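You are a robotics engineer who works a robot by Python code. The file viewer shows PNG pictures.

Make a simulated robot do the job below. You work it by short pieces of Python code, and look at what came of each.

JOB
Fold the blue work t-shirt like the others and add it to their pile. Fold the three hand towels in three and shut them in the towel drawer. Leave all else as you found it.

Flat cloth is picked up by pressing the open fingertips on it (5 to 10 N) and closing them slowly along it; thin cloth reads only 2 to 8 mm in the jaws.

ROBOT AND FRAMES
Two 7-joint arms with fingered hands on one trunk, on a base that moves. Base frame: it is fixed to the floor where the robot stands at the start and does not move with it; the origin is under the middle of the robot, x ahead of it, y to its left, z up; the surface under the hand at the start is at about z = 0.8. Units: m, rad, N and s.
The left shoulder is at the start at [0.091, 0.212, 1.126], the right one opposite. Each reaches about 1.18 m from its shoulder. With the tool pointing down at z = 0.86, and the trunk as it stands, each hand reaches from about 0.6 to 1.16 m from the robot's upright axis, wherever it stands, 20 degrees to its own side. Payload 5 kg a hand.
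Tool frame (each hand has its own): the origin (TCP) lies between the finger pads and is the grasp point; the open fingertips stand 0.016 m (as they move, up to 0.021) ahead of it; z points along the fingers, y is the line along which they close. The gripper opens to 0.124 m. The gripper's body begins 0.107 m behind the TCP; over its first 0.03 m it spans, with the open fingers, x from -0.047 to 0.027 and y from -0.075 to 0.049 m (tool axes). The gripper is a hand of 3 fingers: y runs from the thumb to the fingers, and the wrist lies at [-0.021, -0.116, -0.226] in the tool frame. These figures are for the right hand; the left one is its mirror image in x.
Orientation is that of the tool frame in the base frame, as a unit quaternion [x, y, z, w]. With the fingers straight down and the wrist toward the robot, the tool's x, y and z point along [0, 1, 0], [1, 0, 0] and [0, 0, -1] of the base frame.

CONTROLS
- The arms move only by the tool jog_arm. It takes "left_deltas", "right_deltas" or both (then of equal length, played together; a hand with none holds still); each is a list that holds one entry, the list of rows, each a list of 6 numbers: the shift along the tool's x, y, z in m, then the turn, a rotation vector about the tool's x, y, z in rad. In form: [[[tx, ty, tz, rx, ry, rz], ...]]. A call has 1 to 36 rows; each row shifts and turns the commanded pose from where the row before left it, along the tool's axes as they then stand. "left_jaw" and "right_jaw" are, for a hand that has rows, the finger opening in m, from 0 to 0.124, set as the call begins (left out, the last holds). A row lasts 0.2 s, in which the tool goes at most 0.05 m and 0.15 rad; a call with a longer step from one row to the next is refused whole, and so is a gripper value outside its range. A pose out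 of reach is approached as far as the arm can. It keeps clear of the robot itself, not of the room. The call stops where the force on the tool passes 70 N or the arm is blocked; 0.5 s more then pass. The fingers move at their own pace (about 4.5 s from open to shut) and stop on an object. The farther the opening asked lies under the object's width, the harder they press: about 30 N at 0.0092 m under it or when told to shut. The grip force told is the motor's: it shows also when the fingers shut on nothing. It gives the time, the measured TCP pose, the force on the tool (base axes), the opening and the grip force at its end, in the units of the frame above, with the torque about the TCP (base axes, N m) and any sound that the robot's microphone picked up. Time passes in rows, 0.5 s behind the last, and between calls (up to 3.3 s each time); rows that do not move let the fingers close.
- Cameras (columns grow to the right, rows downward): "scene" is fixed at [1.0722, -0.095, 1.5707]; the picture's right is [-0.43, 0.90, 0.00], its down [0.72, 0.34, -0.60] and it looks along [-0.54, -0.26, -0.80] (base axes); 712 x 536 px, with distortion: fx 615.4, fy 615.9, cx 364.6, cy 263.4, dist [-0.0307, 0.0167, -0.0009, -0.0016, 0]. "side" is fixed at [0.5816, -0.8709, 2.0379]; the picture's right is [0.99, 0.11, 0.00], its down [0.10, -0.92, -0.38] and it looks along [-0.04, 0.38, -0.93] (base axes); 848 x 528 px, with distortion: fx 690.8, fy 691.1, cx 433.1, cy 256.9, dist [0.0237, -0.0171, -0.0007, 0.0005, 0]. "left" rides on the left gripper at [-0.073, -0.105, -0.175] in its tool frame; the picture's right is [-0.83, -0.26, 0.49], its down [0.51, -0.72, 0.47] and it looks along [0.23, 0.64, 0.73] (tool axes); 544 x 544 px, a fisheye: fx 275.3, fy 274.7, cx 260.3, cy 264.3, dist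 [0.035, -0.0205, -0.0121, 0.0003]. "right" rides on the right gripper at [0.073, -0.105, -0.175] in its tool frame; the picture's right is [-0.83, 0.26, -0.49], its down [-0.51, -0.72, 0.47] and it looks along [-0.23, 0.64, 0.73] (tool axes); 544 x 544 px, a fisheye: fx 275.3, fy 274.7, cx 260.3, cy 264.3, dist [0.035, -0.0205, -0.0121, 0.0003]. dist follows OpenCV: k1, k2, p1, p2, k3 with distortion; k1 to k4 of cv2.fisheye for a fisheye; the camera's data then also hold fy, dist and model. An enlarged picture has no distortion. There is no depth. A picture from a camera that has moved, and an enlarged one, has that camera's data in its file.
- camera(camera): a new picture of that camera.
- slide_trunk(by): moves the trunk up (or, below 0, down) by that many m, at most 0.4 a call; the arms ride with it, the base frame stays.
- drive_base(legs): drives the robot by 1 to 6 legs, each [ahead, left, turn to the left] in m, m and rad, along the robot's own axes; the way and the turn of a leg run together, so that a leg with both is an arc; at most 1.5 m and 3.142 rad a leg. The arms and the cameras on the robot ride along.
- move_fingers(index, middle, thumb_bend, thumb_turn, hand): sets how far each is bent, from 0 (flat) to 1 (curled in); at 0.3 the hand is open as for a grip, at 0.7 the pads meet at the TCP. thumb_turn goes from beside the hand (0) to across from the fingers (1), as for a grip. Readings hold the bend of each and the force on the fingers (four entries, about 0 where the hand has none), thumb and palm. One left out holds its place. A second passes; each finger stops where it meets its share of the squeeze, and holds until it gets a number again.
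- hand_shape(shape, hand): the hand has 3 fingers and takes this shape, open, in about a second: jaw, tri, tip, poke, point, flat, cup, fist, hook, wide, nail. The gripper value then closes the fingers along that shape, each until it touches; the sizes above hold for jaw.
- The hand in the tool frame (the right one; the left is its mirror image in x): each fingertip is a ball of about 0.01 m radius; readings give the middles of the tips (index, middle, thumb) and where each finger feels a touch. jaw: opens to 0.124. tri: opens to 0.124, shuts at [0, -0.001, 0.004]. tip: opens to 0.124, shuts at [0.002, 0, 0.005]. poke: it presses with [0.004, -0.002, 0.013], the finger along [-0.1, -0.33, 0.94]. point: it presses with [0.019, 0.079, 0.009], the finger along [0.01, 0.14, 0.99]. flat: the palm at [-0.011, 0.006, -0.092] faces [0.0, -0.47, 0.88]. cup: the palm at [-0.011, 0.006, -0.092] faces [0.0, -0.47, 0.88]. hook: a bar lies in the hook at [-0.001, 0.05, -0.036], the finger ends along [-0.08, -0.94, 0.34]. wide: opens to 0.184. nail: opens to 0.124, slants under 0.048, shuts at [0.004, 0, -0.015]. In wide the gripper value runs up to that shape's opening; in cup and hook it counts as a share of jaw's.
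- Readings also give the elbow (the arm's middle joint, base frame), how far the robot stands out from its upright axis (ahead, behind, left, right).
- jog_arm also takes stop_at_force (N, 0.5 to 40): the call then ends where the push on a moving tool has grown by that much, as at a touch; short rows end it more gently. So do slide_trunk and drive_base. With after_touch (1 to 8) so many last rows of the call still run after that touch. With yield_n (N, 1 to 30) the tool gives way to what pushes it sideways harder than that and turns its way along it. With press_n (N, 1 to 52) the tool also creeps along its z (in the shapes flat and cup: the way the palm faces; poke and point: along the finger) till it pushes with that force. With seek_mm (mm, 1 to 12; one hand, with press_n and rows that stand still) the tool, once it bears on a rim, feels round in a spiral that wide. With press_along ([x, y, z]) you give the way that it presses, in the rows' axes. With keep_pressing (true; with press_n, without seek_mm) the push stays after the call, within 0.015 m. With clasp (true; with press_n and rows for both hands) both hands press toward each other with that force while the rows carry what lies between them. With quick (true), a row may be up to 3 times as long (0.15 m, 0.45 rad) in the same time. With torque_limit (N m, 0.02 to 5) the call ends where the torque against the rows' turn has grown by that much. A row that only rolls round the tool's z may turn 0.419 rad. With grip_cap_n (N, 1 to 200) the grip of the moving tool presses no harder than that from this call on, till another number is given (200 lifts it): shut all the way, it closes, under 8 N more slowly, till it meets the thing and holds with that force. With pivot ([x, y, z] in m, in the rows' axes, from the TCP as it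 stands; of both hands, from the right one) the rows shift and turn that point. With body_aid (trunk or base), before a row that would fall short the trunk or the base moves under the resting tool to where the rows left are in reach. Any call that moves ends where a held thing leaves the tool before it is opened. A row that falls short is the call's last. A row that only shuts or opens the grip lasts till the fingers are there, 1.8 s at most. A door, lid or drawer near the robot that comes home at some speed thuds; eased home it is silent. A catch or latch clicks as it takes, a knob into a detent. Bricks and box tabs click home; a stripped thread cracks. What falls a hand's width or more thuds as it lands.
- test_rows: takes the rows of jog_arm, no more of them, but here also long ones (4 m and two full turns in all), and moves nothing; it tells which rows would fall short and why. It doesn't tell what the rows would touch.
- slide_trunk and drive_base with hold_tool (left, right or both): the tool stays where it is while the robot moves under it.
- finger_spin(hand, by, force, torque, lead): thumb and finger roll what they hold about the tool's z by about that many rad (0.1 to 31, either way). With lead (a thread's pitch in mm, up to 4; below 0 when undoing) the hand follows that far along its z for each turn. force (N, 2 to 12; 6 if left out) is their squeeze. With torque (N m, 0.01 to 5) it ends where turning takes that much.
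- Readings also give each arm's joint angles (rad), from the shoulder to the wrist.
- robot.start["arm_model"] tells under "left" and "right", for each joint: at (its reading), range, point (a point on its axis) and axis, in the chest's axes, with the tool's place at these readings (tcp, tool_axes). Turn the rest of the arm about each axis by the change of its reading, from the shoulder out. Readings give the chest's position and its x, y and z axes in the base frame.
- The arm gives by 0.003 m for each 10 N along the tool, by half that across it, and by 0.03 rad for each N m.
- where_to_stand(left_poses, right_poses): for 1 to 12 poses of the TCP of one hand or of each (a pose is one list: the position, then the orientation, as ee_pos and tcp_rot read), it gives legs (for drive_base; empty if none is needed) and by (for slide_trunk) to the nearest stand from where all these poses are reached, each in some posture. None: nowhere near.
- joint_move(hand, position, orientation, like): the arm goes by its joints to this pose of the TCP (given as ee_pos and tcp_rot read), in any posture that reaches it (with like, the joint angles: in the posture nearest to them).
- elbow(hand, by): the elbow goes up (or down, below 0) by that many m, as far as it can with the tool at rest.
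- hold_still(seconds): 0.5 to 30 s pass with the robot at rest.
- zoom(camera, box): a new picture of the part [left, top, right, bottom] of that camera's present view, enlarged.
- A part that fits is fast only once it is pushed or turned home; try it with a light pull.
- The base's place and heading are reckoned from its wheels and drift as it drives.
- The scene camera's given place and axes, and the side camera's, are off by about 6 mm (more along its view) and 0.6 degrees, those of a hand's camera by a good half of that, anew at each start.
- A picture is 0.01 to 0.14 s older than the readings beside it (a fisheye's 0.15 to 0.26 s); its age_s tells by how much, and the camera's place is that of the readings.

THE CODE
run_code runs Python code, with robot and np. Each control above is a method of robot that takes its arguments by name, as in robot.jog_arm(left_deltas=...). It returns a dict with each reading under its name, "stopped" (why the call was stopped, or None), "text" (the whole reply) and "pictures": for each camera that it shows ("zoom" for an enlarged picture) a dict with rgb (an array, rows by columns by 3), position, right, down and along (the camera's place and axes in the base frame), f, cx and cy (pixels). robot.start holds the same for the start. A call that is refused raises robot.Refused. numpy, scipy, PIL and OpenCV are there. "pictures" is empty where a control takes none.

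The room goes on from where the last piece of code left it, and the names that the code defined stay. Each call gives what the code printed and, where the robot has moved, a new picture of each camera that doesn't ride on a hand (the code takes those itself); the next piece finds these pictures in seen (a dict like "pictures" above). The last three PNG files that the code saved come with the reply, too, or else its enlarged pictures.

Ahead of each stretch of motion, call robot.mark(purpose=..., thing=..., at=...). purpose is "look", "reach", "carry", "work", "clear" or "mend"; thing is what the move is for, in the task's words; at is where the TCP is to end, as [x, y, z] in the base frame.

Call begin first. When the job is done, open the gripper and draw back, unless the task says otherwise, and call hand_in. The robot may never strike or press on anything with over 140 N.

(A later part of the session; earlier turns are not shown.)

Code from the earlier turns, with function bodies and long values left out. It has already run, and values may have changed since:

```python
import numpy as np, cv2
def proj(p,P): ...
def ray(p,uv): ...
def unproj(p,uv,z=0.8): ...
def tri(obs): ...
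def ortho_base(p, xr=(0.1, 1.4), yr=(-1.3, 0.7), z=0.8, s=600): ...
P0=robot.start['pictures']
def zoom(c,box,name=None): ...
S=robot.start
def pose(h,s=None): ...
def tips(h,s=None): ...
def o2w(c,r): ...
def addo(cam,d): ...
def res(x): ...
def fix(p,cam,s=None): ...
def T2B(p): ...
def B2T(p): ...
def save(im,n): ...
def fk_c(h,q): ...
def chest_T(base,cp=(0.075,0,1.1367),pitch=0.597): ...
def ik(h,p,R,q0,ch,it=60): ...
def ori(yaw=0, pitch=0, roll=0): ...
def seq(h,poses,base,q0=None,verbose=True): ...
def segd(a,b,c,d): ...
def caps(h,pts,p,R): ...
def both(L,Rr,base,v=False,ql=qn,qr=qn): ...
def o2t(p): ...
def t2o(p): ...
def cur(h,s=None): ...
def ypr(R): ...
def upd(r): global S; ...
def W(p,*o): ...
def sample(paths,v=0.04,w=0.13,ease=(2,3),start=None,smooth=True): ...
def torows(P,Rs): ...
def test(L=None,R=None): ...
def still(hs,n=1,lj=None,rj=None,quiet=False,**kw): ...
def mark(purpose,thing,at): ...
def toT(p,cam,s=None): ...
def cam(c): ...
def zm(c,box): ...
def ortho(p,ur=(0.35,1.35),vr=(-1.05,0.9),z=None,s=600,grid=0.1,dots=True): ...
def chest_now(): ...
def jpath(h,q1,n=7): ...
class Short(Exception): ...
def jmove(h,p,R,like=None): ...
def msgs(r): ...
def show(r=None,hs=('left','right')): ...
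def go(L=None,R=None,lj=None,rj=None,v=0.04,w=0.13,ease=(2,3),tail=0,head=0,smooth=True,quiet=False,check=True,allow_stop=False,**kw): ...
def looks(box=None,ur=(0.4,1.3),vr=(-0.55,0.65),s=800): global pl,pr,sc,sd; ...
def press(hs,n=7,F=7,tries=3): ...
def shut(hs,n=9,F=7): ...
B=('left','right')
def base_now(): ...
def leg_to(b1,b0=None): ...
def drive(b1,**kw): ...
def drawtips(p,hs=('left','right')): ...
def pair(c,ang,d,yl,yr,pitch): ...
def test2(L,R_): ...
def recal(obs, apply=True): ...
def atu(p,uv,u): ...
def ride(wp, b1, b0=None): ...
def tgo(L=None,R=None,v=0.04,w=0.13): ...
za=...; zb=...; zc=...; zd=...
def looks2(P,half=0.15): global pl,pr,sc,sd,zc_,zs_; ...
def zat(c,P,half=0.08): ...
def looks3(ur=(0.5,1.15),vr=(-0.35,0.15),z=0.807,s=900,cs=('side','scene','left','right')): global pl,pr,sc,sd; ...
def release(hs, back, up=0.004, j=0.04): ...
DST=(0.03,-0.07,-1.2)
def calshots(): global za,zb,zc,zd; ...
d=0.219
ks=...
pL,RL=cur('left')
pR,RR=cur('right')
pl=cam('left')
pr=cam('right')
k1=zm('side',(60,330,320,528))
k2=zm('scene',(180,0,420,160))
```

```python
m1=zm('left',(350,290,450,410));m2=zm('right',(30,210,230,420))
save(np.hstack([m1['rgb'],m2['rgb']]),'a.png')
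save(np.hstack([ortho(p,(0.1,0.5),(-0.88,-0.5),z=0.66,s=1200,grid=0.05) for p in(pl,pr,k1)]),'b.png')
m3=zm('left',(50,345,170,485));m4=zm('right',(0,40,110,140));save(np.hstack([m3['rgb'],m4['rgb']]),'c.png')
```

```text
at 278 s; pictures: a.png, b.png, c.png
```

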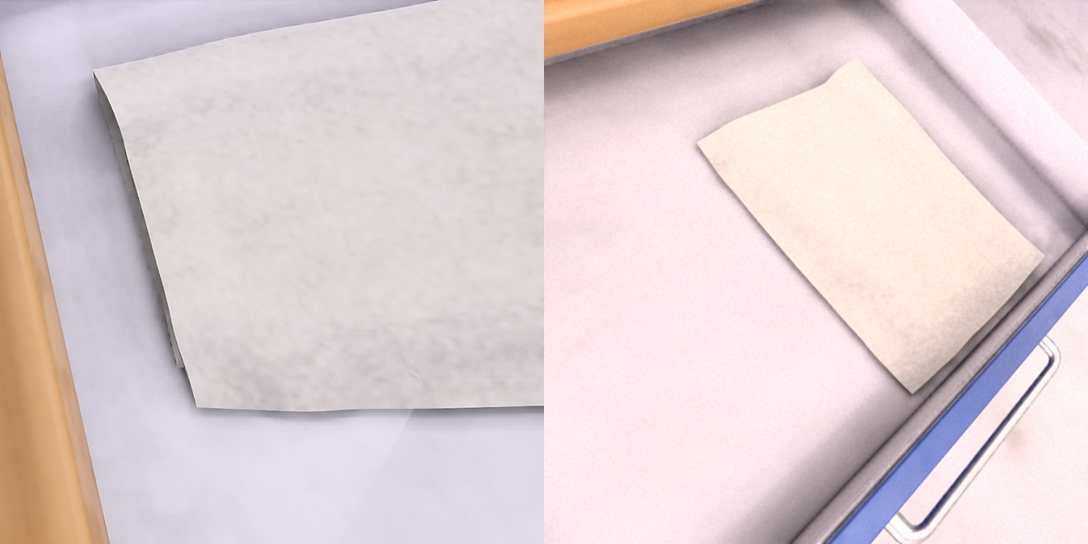

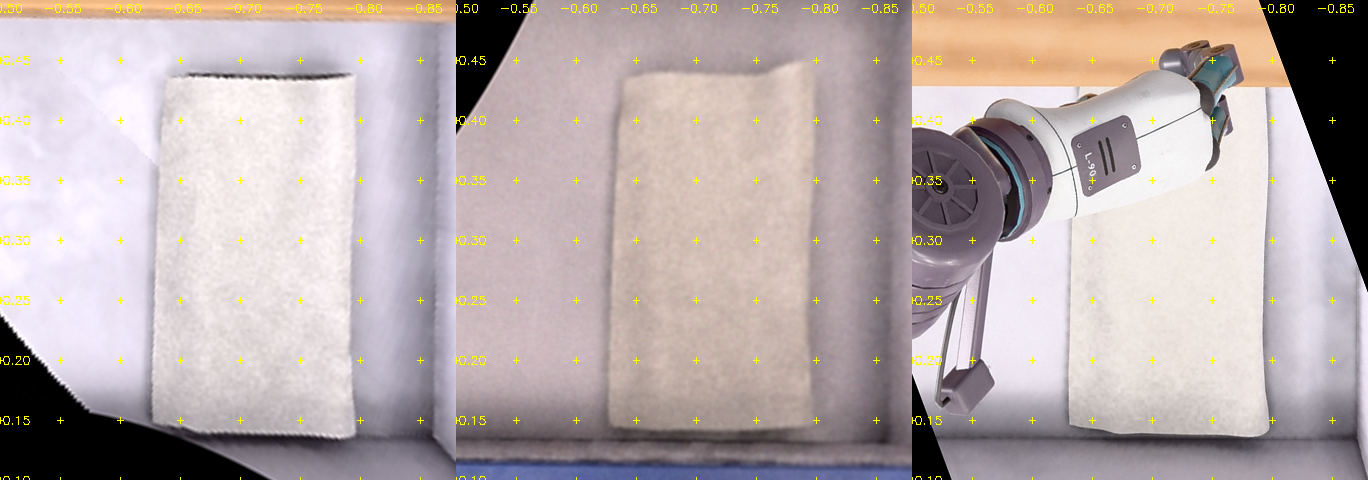

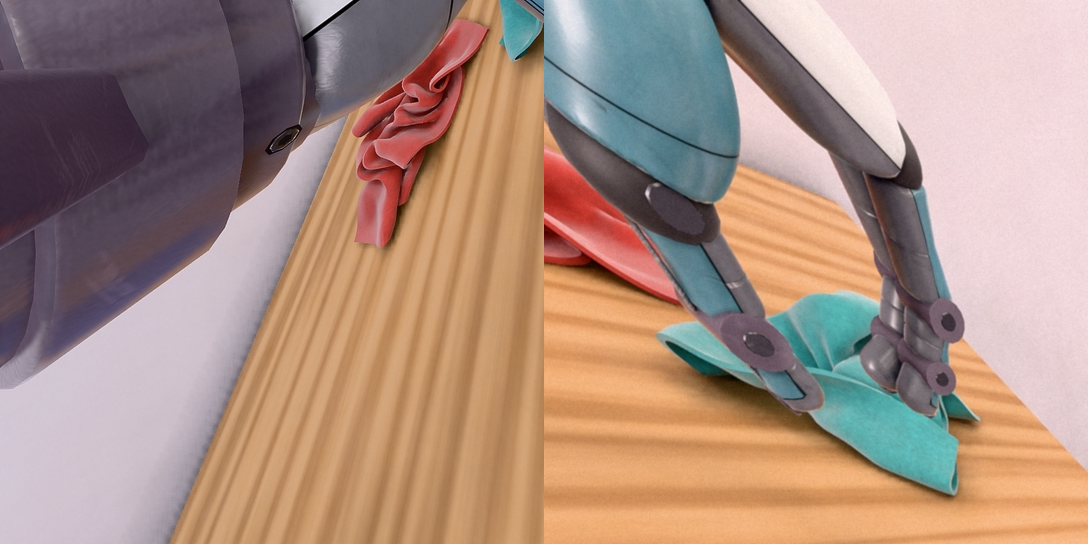

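```python
n1=zm('side',(545,425,665,510));n2=zm('scene',(0,255,130,365))
save(np.hstack([ortho(p,(0.92,1.12),(-0.62,-0.42),z=0.808,s=2600,grid=0.02) for p in(n1,n2)]),'a.png');save(n1['rgb'],'b.png');save(n2['rgb'],'c.png')
```

```text
at 278 s; pictures: a.png, b.png, c.png
```

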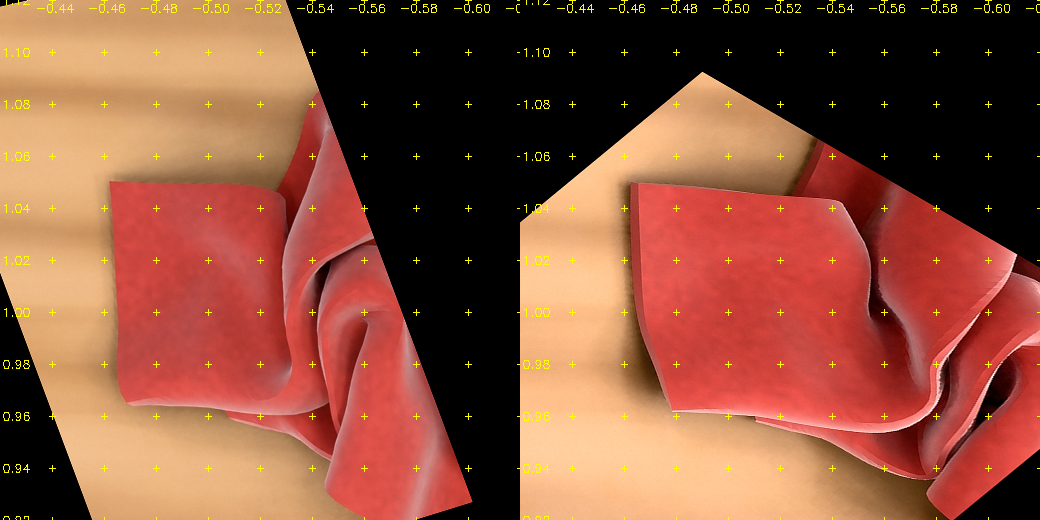

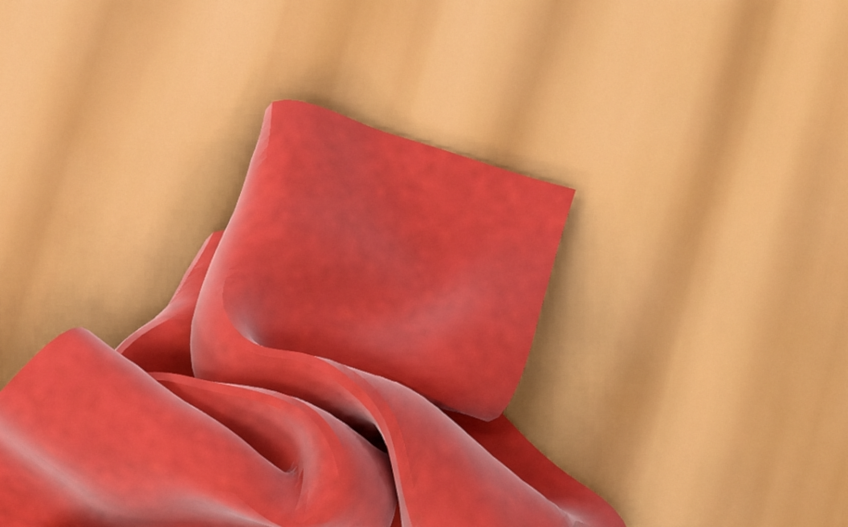

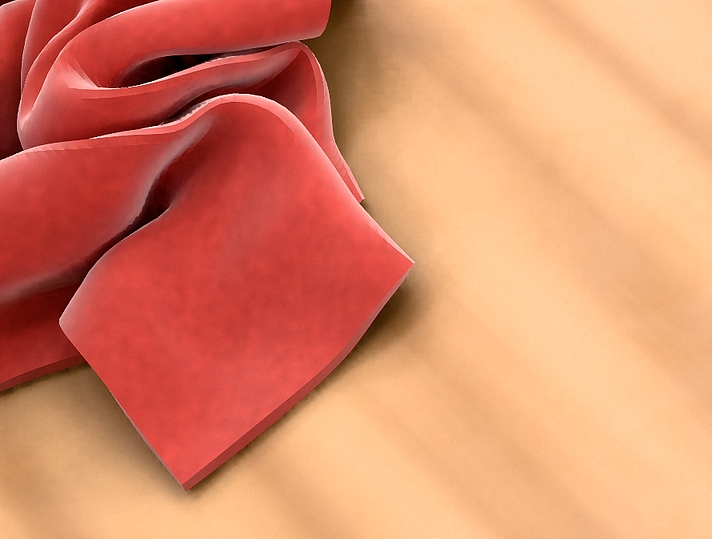

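```python
mark('reach','red hand towel',(1.0,-0.47,0.91))
r=go([W((0.72,-0.58,0.99),-62,0),W((0.96,-0.46,0.93),-48,0)],None,lj=0.044,v=0.04)
pl=cam('left');uv=proj(pl,np.array([1.0,-0.49,0.81]));print(uv)
save(cv2.resize(pl['rgb'],None,fx=1.6,fy=1.6,interpolation=cv2.INTER_CUBIC),'a.png')
save(zat('left',(1.0,-0.50,0.81),0.075)['rgb'],'b.png')
save(zat('right',(1.0,-0.50,0.81),0.1)['rgb'],'c.png')
```

```text
rows 16
stopped: None | t 281.8 | []
  left [ 0.96  -0.459  0.931] [-47.9   0.2   0.2] F [ 0.4 -0.2  0. ] w 0.0437 g 0.0 ff [0.0, 0.0, 0.1, 0.0, 0.0, 0.0] q [ 2.11  1.54 -1.45  1.6   1.28 -1.05  0.49]
[291.0879 318.5223]
at 282 s; pictures: scene, side, a.png, b.png, c.png
```

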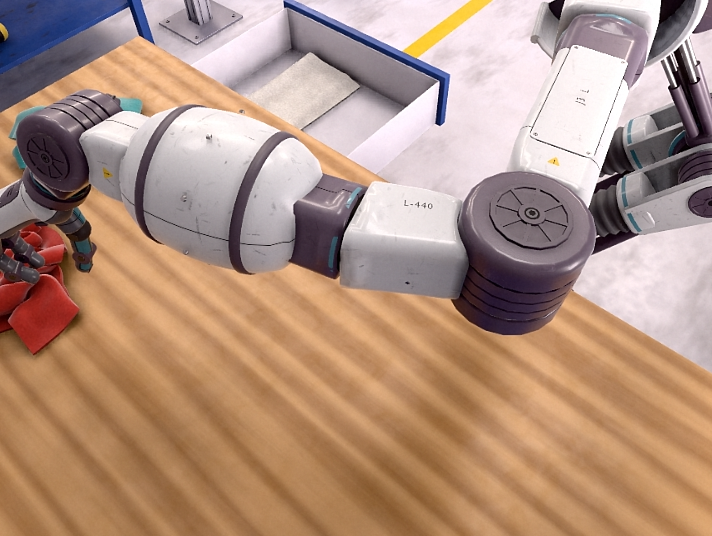

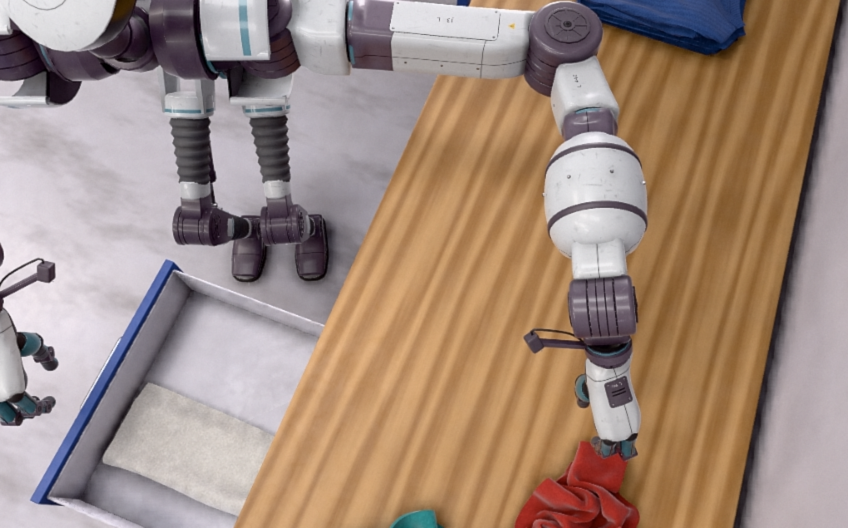

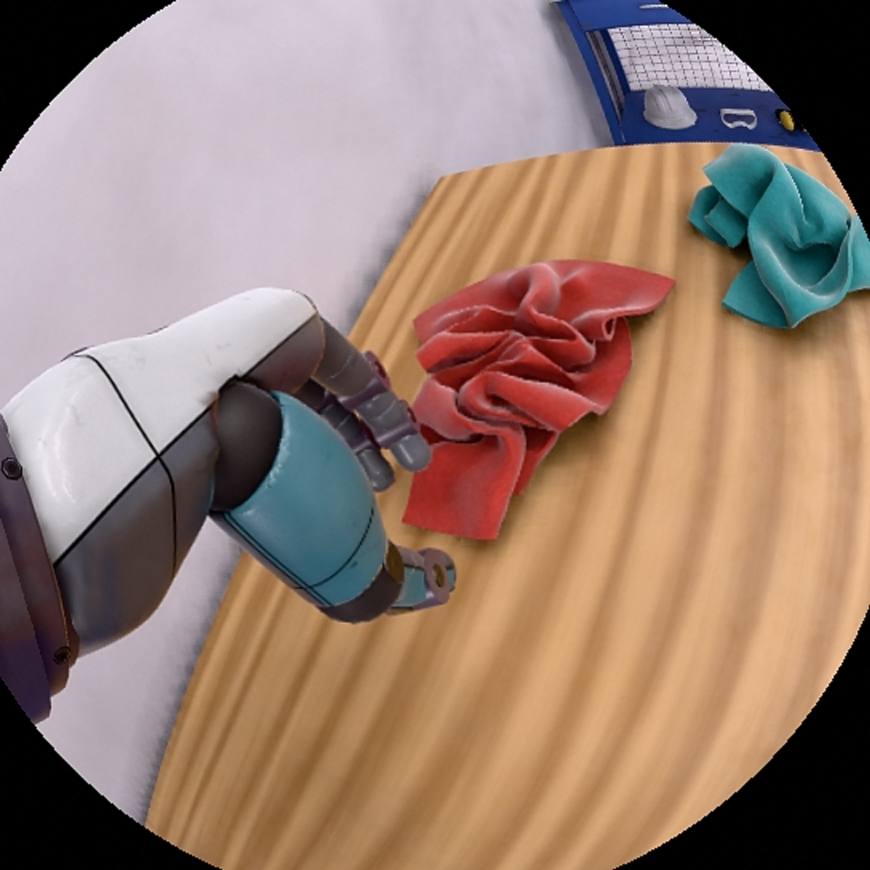

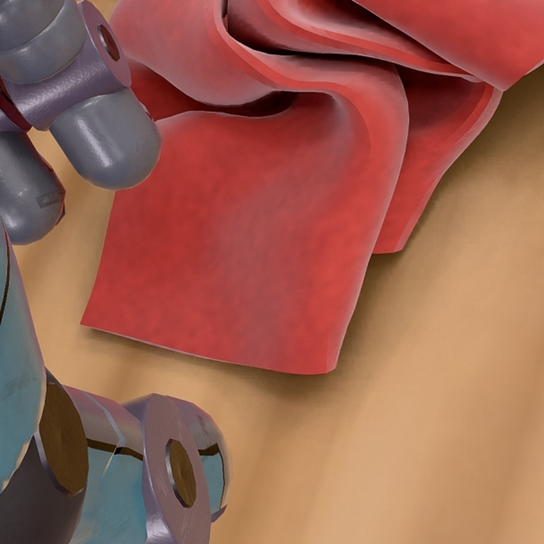

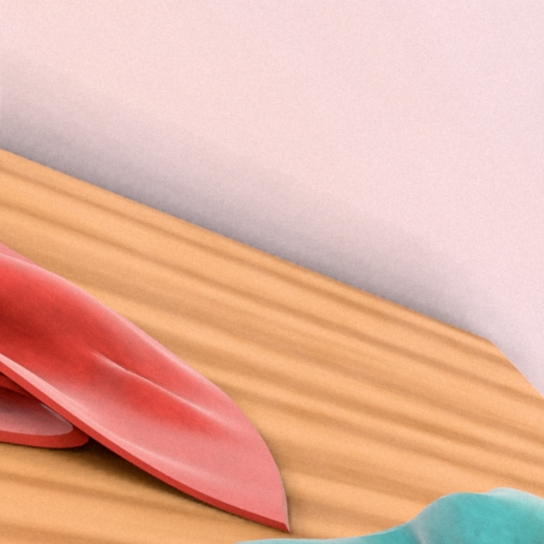

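```python
r1=zm('left',(240,140,430,300));save(cv2.resize(r1['rgb'],None,fx=1.7,fy=1.7,interpolation=cv2.INTER_CUBIC),'a.png')
r2=zm('left',(245,165,335,255));r3=zm('left',(425,85,544,215));save(np.hstack([r2['rgb'],r3['rgb']]),'b.png')
r4=zm('scene',(0,185,90,260));save(r4['rgb'],'c.png')
print(r1['rgb'].shape)
```

```text
(544, 544, 3)
at 282 s; pictures: a.png, b.png, c.png
```

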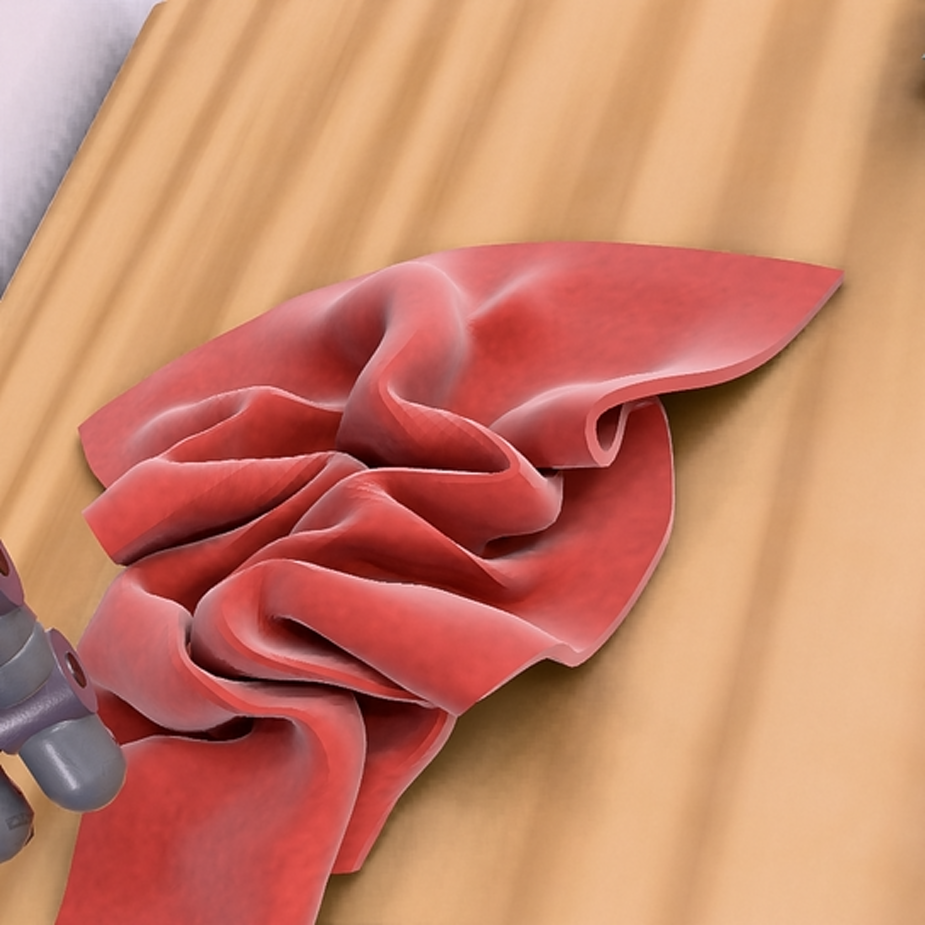

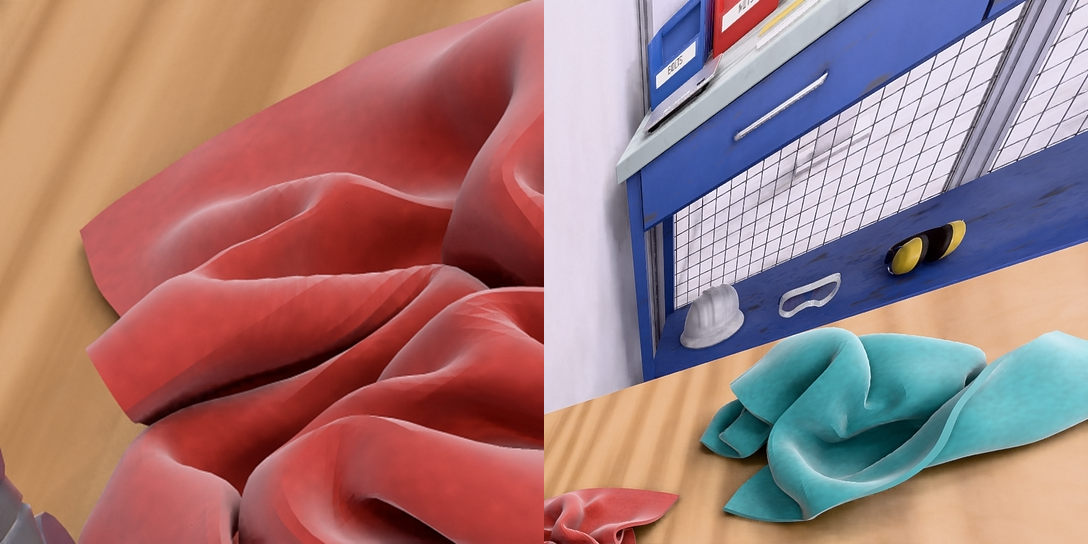

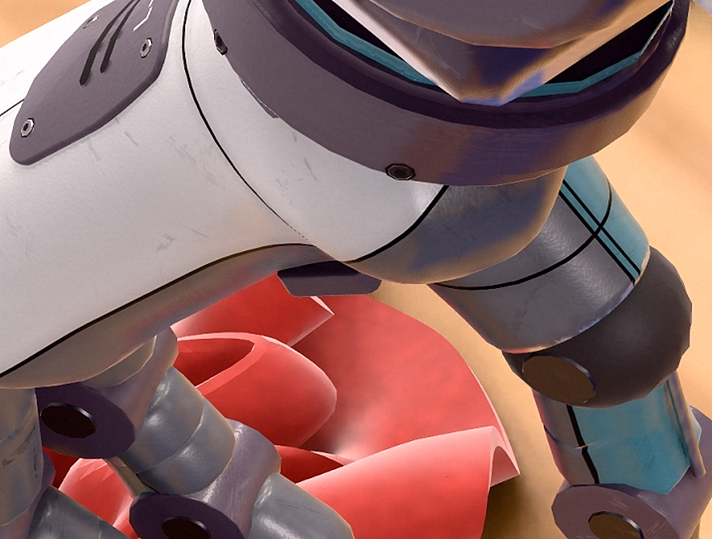

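```python
pts=np.array([(842,270),(740,252),(600,242),(480,247),(380,272),(280,303),(180,358),(79,428)])/1.7
Q=unproj(r1,pts,0.808);print(Q,np.linalg.norm(np.diff(Q,axis=0),axis=1).sum())
print('R2',tri([(r1,pts[0]),(cam('scene') if False else toT(P0['scene'],'scene'),(42,196))]))
save(np.hstack([ortho(r1,(0.82,1.22),(-0.82,-0.42),z=0.808,s=1800,grid=0.05),ortho(toT(P0['scene'],'scene'),(0.82,1.22),(-0.82,-0.42),z=0.808,s=1800,grid=0.05)]),'a.png')
```

```text
[[ 0.8722 -0.7242  0.808 ]
 [ 0.9005 -0.7362  0.808 ]
 [ 0.9443 -0.7484  0.808 ]
 [ 0.9867 -0.7536  0.808 ]
 [ 1.0237 -0.7473  0.808 ]
 [ 1.0634 -0.7369  0.808 ]
 [ 1.1017 -0.7119  0.808 ]
 [ 1.1394 -0.6768  0.808 ]] 0.2948128295431622
R2 (array([ 0.8711, -0.716 ,  0.8158]), [0.00023563524903666349, 0.0002356352490368905])
at 282 s; pictures: a.png
```

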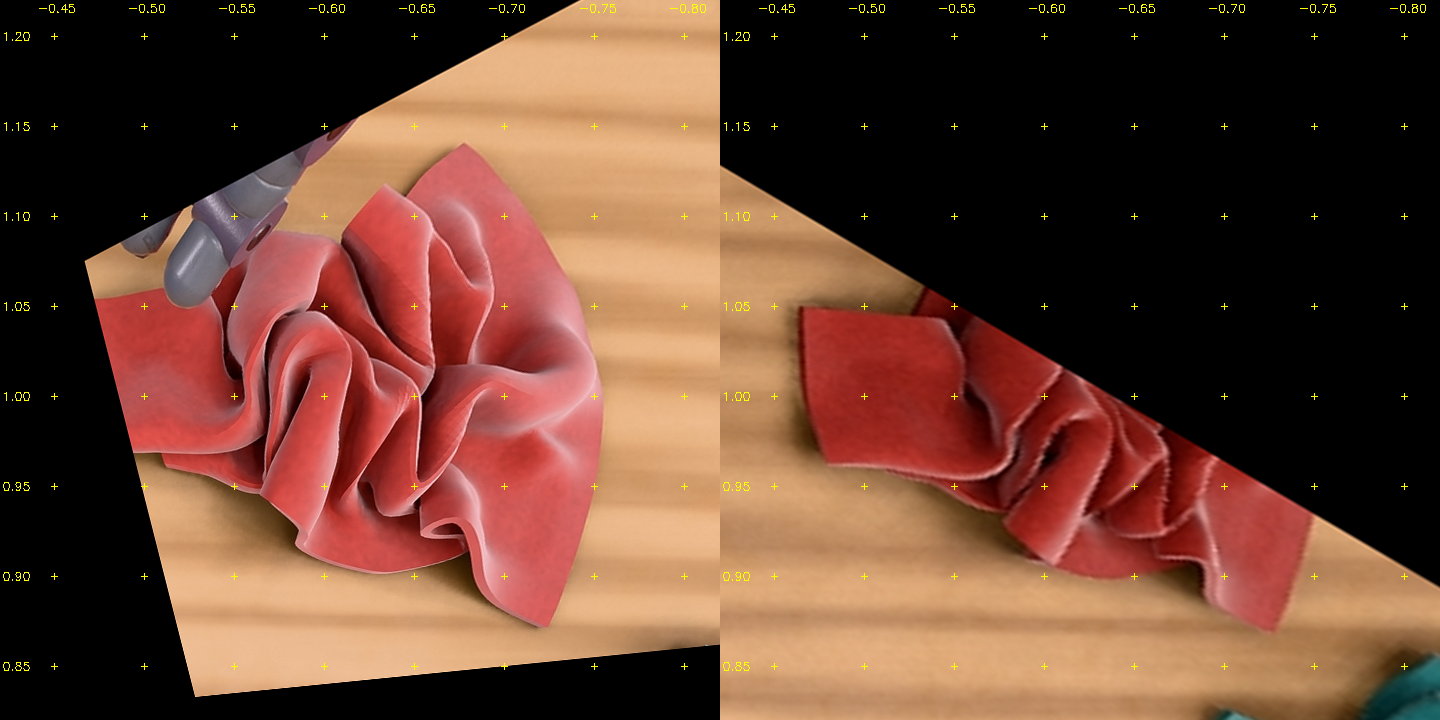

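```python
mark('reach','red hand towel',(1.02,-0.494,0.821))
r=go([W((1.012,-0.488,0.875),-74,0),W((1.02,-0.494,0.835),-78,1)],None,lj=0.038,v=0.028)
if press(('left',),n=9):
    save(np.hstack([zm('left',(170,220,350,400))['rgb'],cv2.resize(zat('scene',cur('left')[0],0.06)['rgb'],(719,544))]),'a.png')
    mark('work','red hand towel',(1.02,-0.494,0.821))
    shut(('left',),n=9)
    save(np.hstack([zm('left',(170,220,350,400))['rgb'],cv2.resize(zat('scene',cur('left')[0],0.06)['rgb'],(719,544))]),'b.png')
    mark('carry','red hand towel',(0.99,-0.44,0.97))
    r=go([W((1.018,-0.488,0.865),-76,1),W((0.99,-0.44,0.97),-62,5)],None,v=0.024,ease=(2,2))
    save(np.hstack([cam('left')['rgb'],cv2.resize(zat('side',(1.0,-0.48,0.88),0.13)['rgb'],(875,544))]),'c.png')
```

```text
rows 8
stopped: None | t 283.9 | []
  left [ 1.019 -0.494  0.835] [-77.9   0.7   0. ] F [ 0.2  0.  -0.1] w 0.0394 g 0.0 ff [0.1, 0.0, 0.0, 0.0, 0.0, 0.0] q [ 2.06  1.37 -1.59  1.16  1.91 -0.85 -0.51]
stopped: None | t 285.8 | []
  left [ 1.019 -0.494  0.823] [-77.8   1.3   0. ] F [0.8 0.4 6.6] w 0.0386 g 0.1 ff [0.0, 0.1, 0.0, 0.1, 0.1, 0.0] q [ 2.04  1.37 -1.59  1.15  1.92 -0.82 -0.52]
stopped: None | t 290.2 | []
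  left [ 1.02  -0.495  0.822] [-78.1   1.1  -0.1] F [ 1.9 -0.5  6.9] w 0.0 g 29.9 ff [0.1, 0.0, 0.0, 0.0, 0.1, 0.0] q [ 2.03  1.37 -1.59  1.14  1.93 -0.82 -0.54]
rows 9
stopped: None | t 292.5 | []
  left [ 0.989 -0.44   0.967] [-61.9   4.9  -0.2] F [ 0.6 -0.2 -0.2] w 0.0 g 3.3 ff [0.0, 0.1, 0.0, 0.1, 0.1, 0.1] q [ 2.16  1.58 -1.44  1.5   1.53 -0.96  0.05]
at 292 s; pictures: scene, side, a.png, b.png, c.png
```

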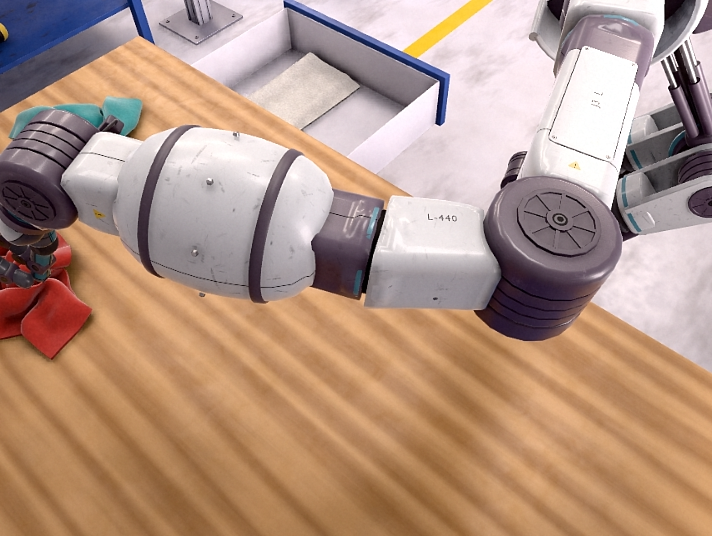

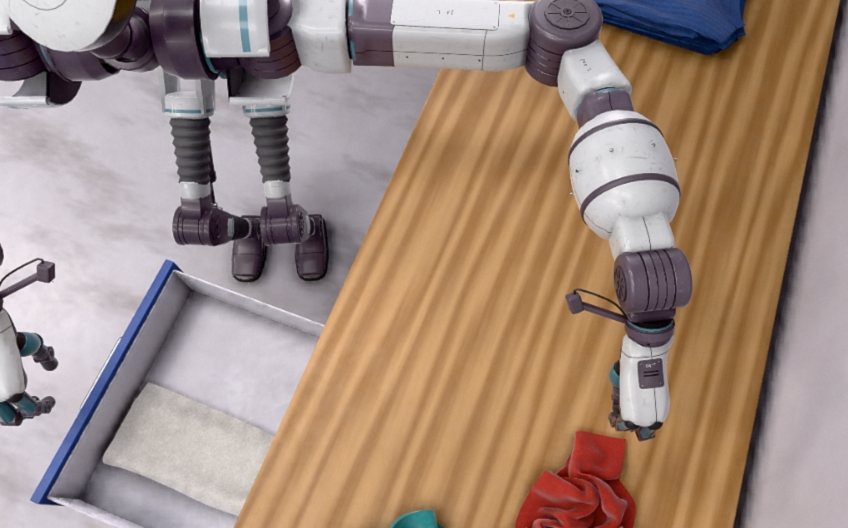

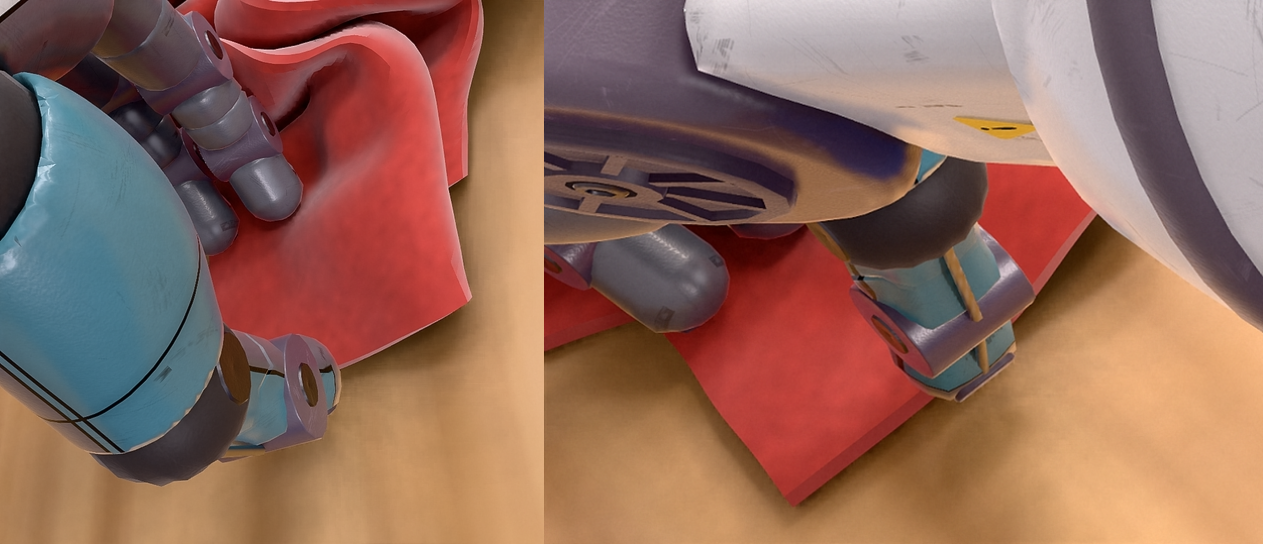

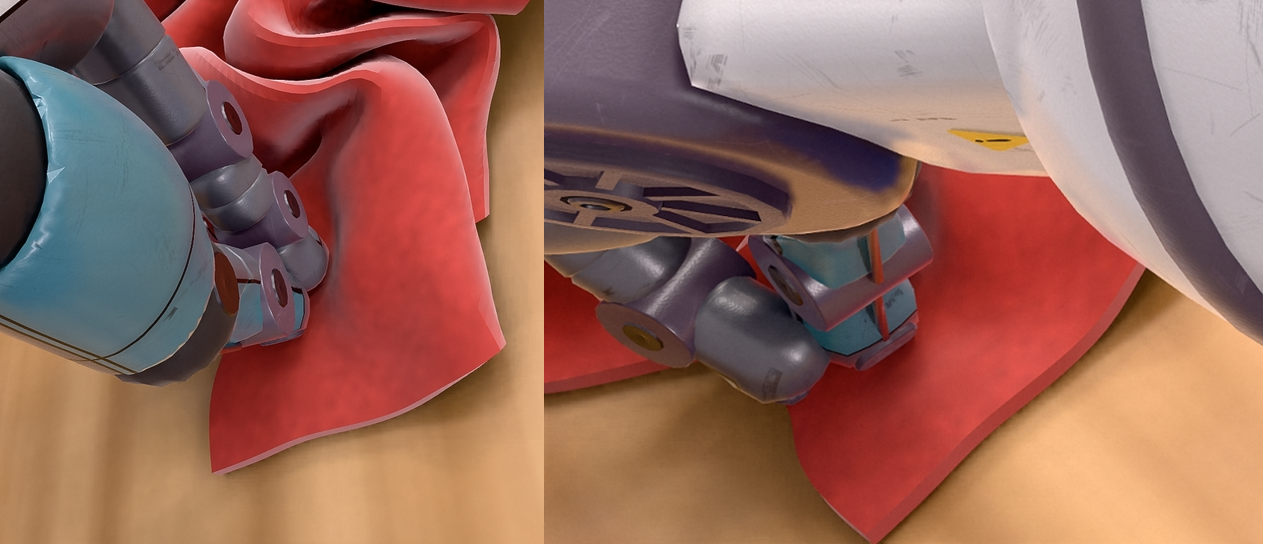

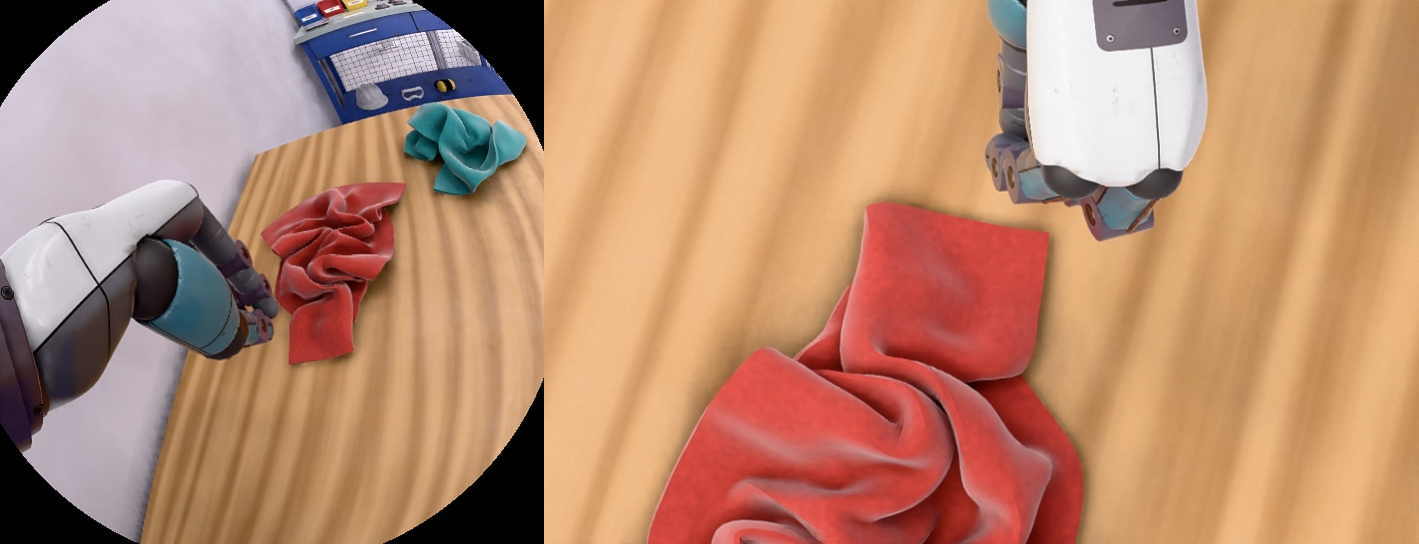

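```python
n1=zat('side',(1.0,-0.48,0.81),0.08);n2=zat('scene',(1.0,-0.48,0.81),0.08);n3=zat('left',(1.0,-0.48,0.81),0.08)
save(np.hstack([ortho(p,(0.92,1.12),(-0.60,-0.40),z=0.808,s=2600,grid=0.02) for p in(n1,n2,n3)]),'a.png');save(n2['rgb'],'b.png')
```

```text
at 292 s; pictures: a.png, b.png
```

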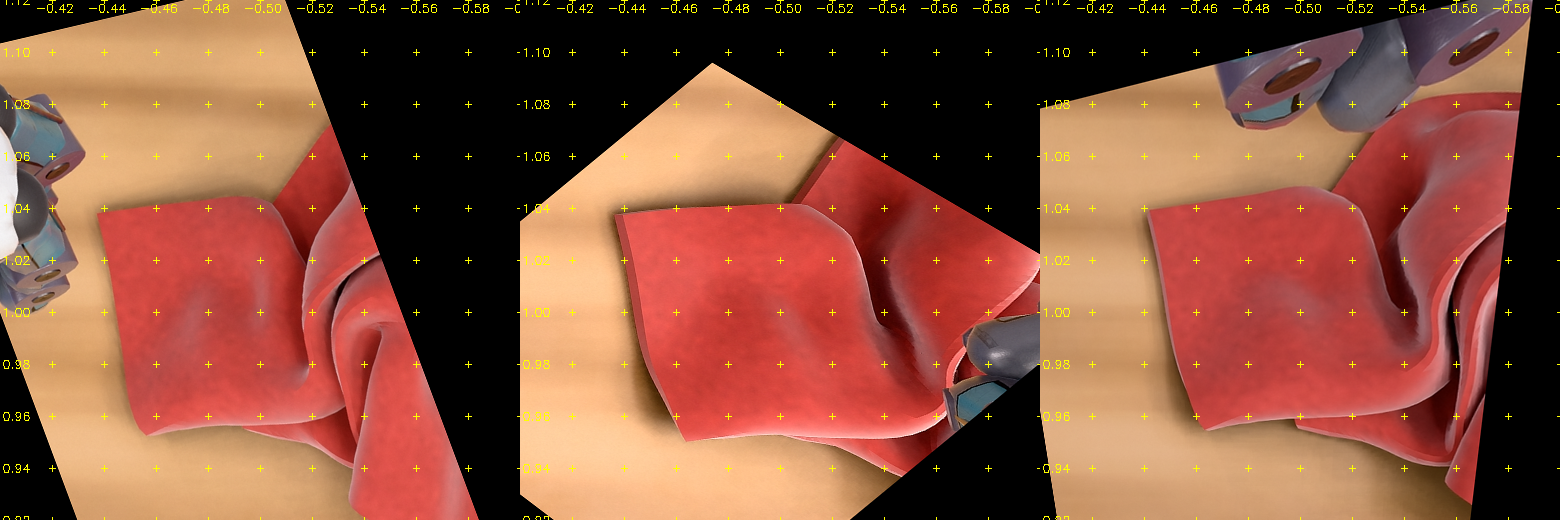

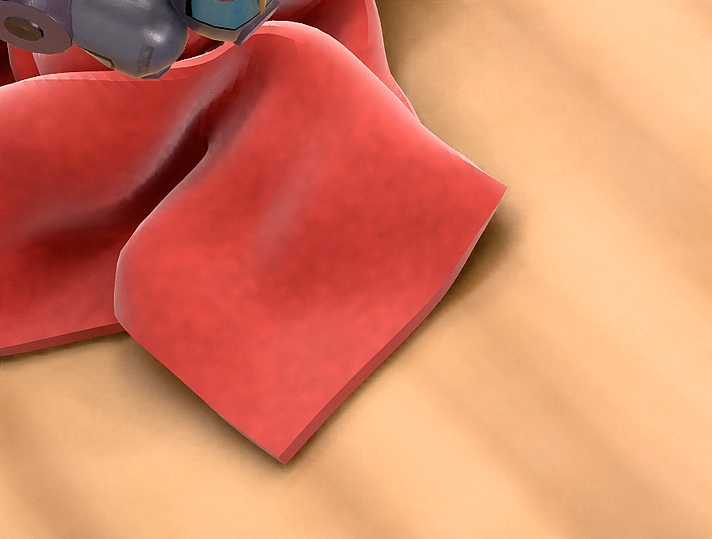

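```python
FT0={}
def zero(hs):
    for h in hs: FT0[h]=(np.array(S[h+'_force']),np.array(S[h+'_wrist_torque']))
def cop(h):
    R=pose(h)[1];F=R.inv().apply(np.array(S[h+'_force'])-FT0[h][0]);T=R.inv().apply(np.array(S[h+'_wrist_torque'])-FT0[h][1])
    y=(T[0]+0.015*F[1])/F[2];x=(0.015*F[0]-T[1])/F[2];return x,y,-F[2]
def press2(hs,n=9,F=8,bal=0.016,tries=2):
    zero(hs);ok=press(hs,n,F)
    for k in range(tries+1):
        c={h:cop(h) for h in hs};print('  centre of pressure (x,y,F)',{h:np.round(c[h],3) for h in hs})
        bad=[h for h in hs if abs(c[h][1])>bal]
        if not bad or k==tries: break
        a={h+'_deltas':[[[0,0,0,(-np.sign(c[h][1])*0.014 if h in bad else 0.0),0,0]]*2+[[0.0]*6]*3] for h in hs}
        upd(robot.jog_arm(**a,press_n=F))
    return ok and not bad
mark('mend','red hand towel',(1.014,-0.470,0.82))
r=go([W((1.008,-0.464,0.88),-42,2),W((1.014,-0.470,0.831),-38,2)],None,lj=0.037,v=0.03,tail=2)
ok=press2(('left',));print(ok);show(None,('left',))
save(np.hstack([zm('left',(170,220,350,400))['rgb'],cv2.resize(zat('scene',cur('left')[0],0.06)['rgb'],(719,544))]),'a.png')
```

```text
rows 10
stopped: None | t 294.6 | []
  left [ 1.014 -0.469  0.831] [-38.1   1.8  -0. ] F [ 0.5 -0.2  0. ] w 0.0367 g 0.0 ff [0.1, 0.0, 0.0, 0.1, 0.1, 0.1] q [ 2.02  1.47 -1.57  1.45  1.14 -0.87  0.71]
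stopped: None | t 296.9 | []
  left [ 1.015 -0.47   0.819] [-38.1   2.   -0.1] F [0.3 1.  8.9] w 0.0378 g 0.1 ff [0.0, 0.0, 0.0, 0.1, 1.7, 0.0] q [ 2.    1.46 -1.57  1.44  1.14 -0.84  0.72]
  centre of pressure (x,y,F) {'left': array([-0.005, -0.012,  8.927])}
True
  left [ 1.015 -0.47   0.819] [-38.1   2.   -0.1] F [0.3 1.  8.9] w 0.0378 g 0.1 ff [0.0, 0.0, 0.0, 0.1, 1.7, 0.0] q [ 2.    1.46 -1.57  1.44  1.14 -0.84  0.72]
at 297 s; pictures: scene, side, a.png
```

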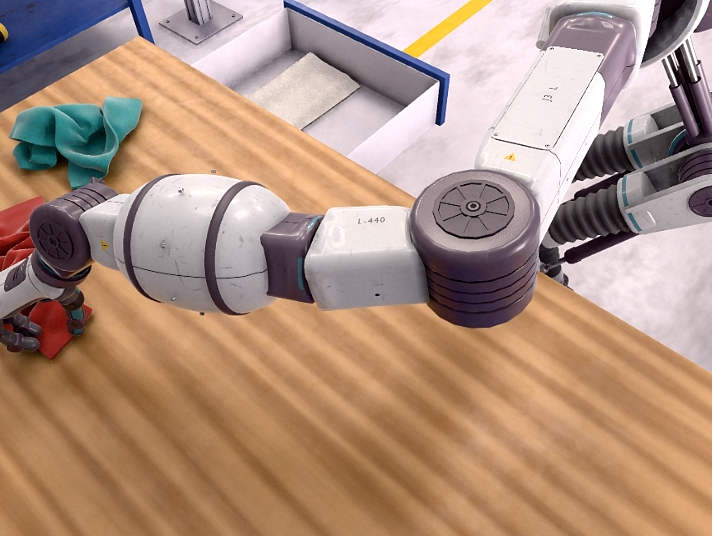

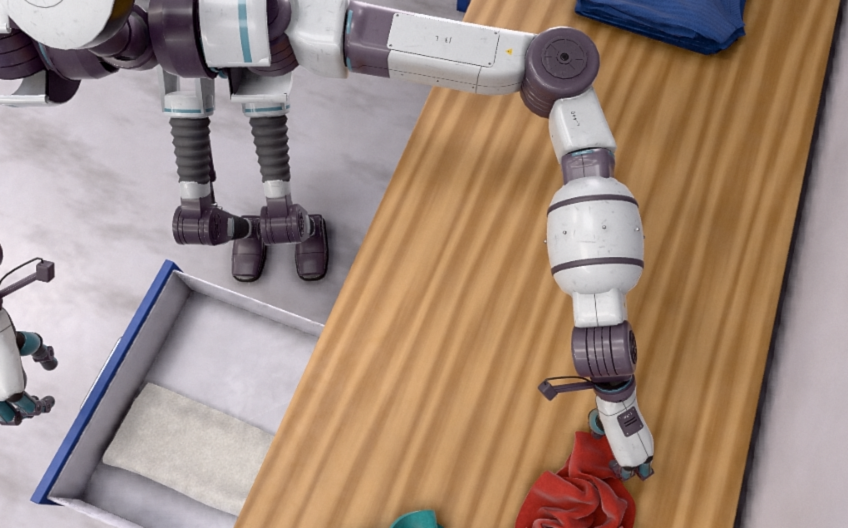

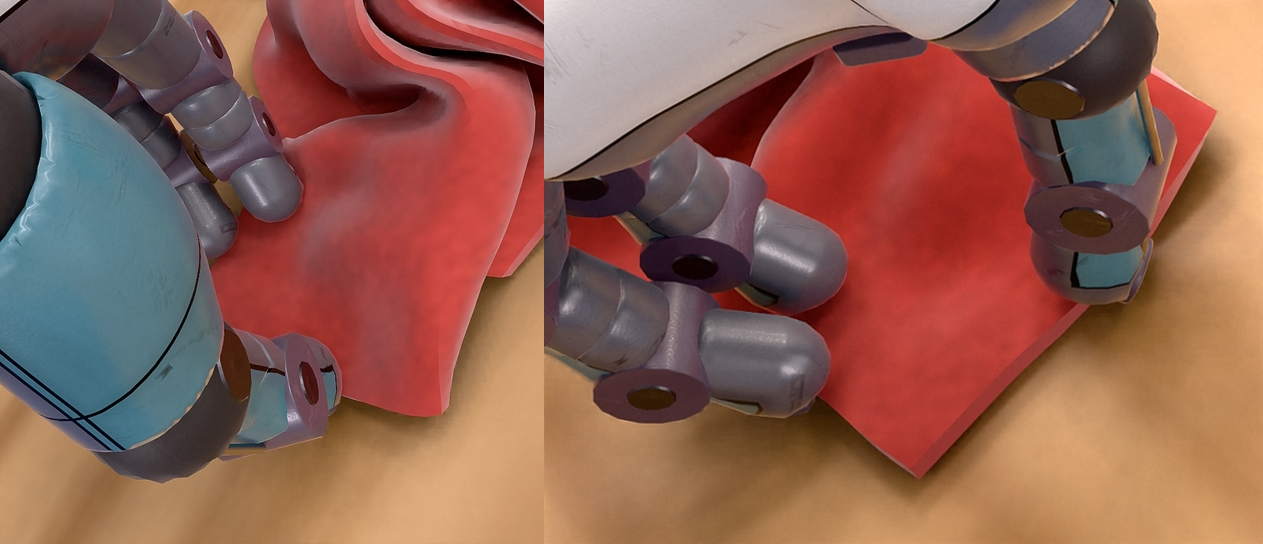

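```python
mark('mend','red hand towel',(1.014,-0.470,0.82))
shut(('left',),n=9,F=8)
save(np.hstack([zm('left',(170,220,350,400))['rgb'],cv2.resize(zat('scene',cur('left')[0],0.06)['rgb'],(719,544))]),'b.png')
mark('carry','red hand towel',(0.98,-0.43,0.97))
r=go([W((1.012,-0.466,0.865),-38,2),W((0.98,-0.43,0.97),-36,6)],None,v=0.024,ease=(2,2))
save(np.hstack([cam('left')['rgb'],cv2.resize(zat('side',(1.0,-0.48,0.88),0.13)['rgb'],(875,544))]),'c.png')
```

```text
stopped: None | t 300.9 | []
  left [ 1.015 -0.47   0.82 ] [-38.    2.3   0.3] F [1.8 1.4 8.1] w 0.0 g 30.2 ff [0.1, 0.0, 0.0, 0.0, 0.0, 0.0] q [ 2.    1.46 -1.57  1.45  1.13 -0.84  0.73]
rows 9
stopped: None | t 303.1 | []
  left [ 0.981 -0.43   0.966] [-36.1   5.7   0.1] F [ 0.4 -0.2 -0.6] w 0.0 g 29.4 ff [0.0, 0.0, 0.0, 0.0, 0.1, 0.1] q [ 2.08  1.6  -1.38  1.67  1.1  -1.09  0.74]
at 303 s; pictures: scene, side, b.png, c.png
```

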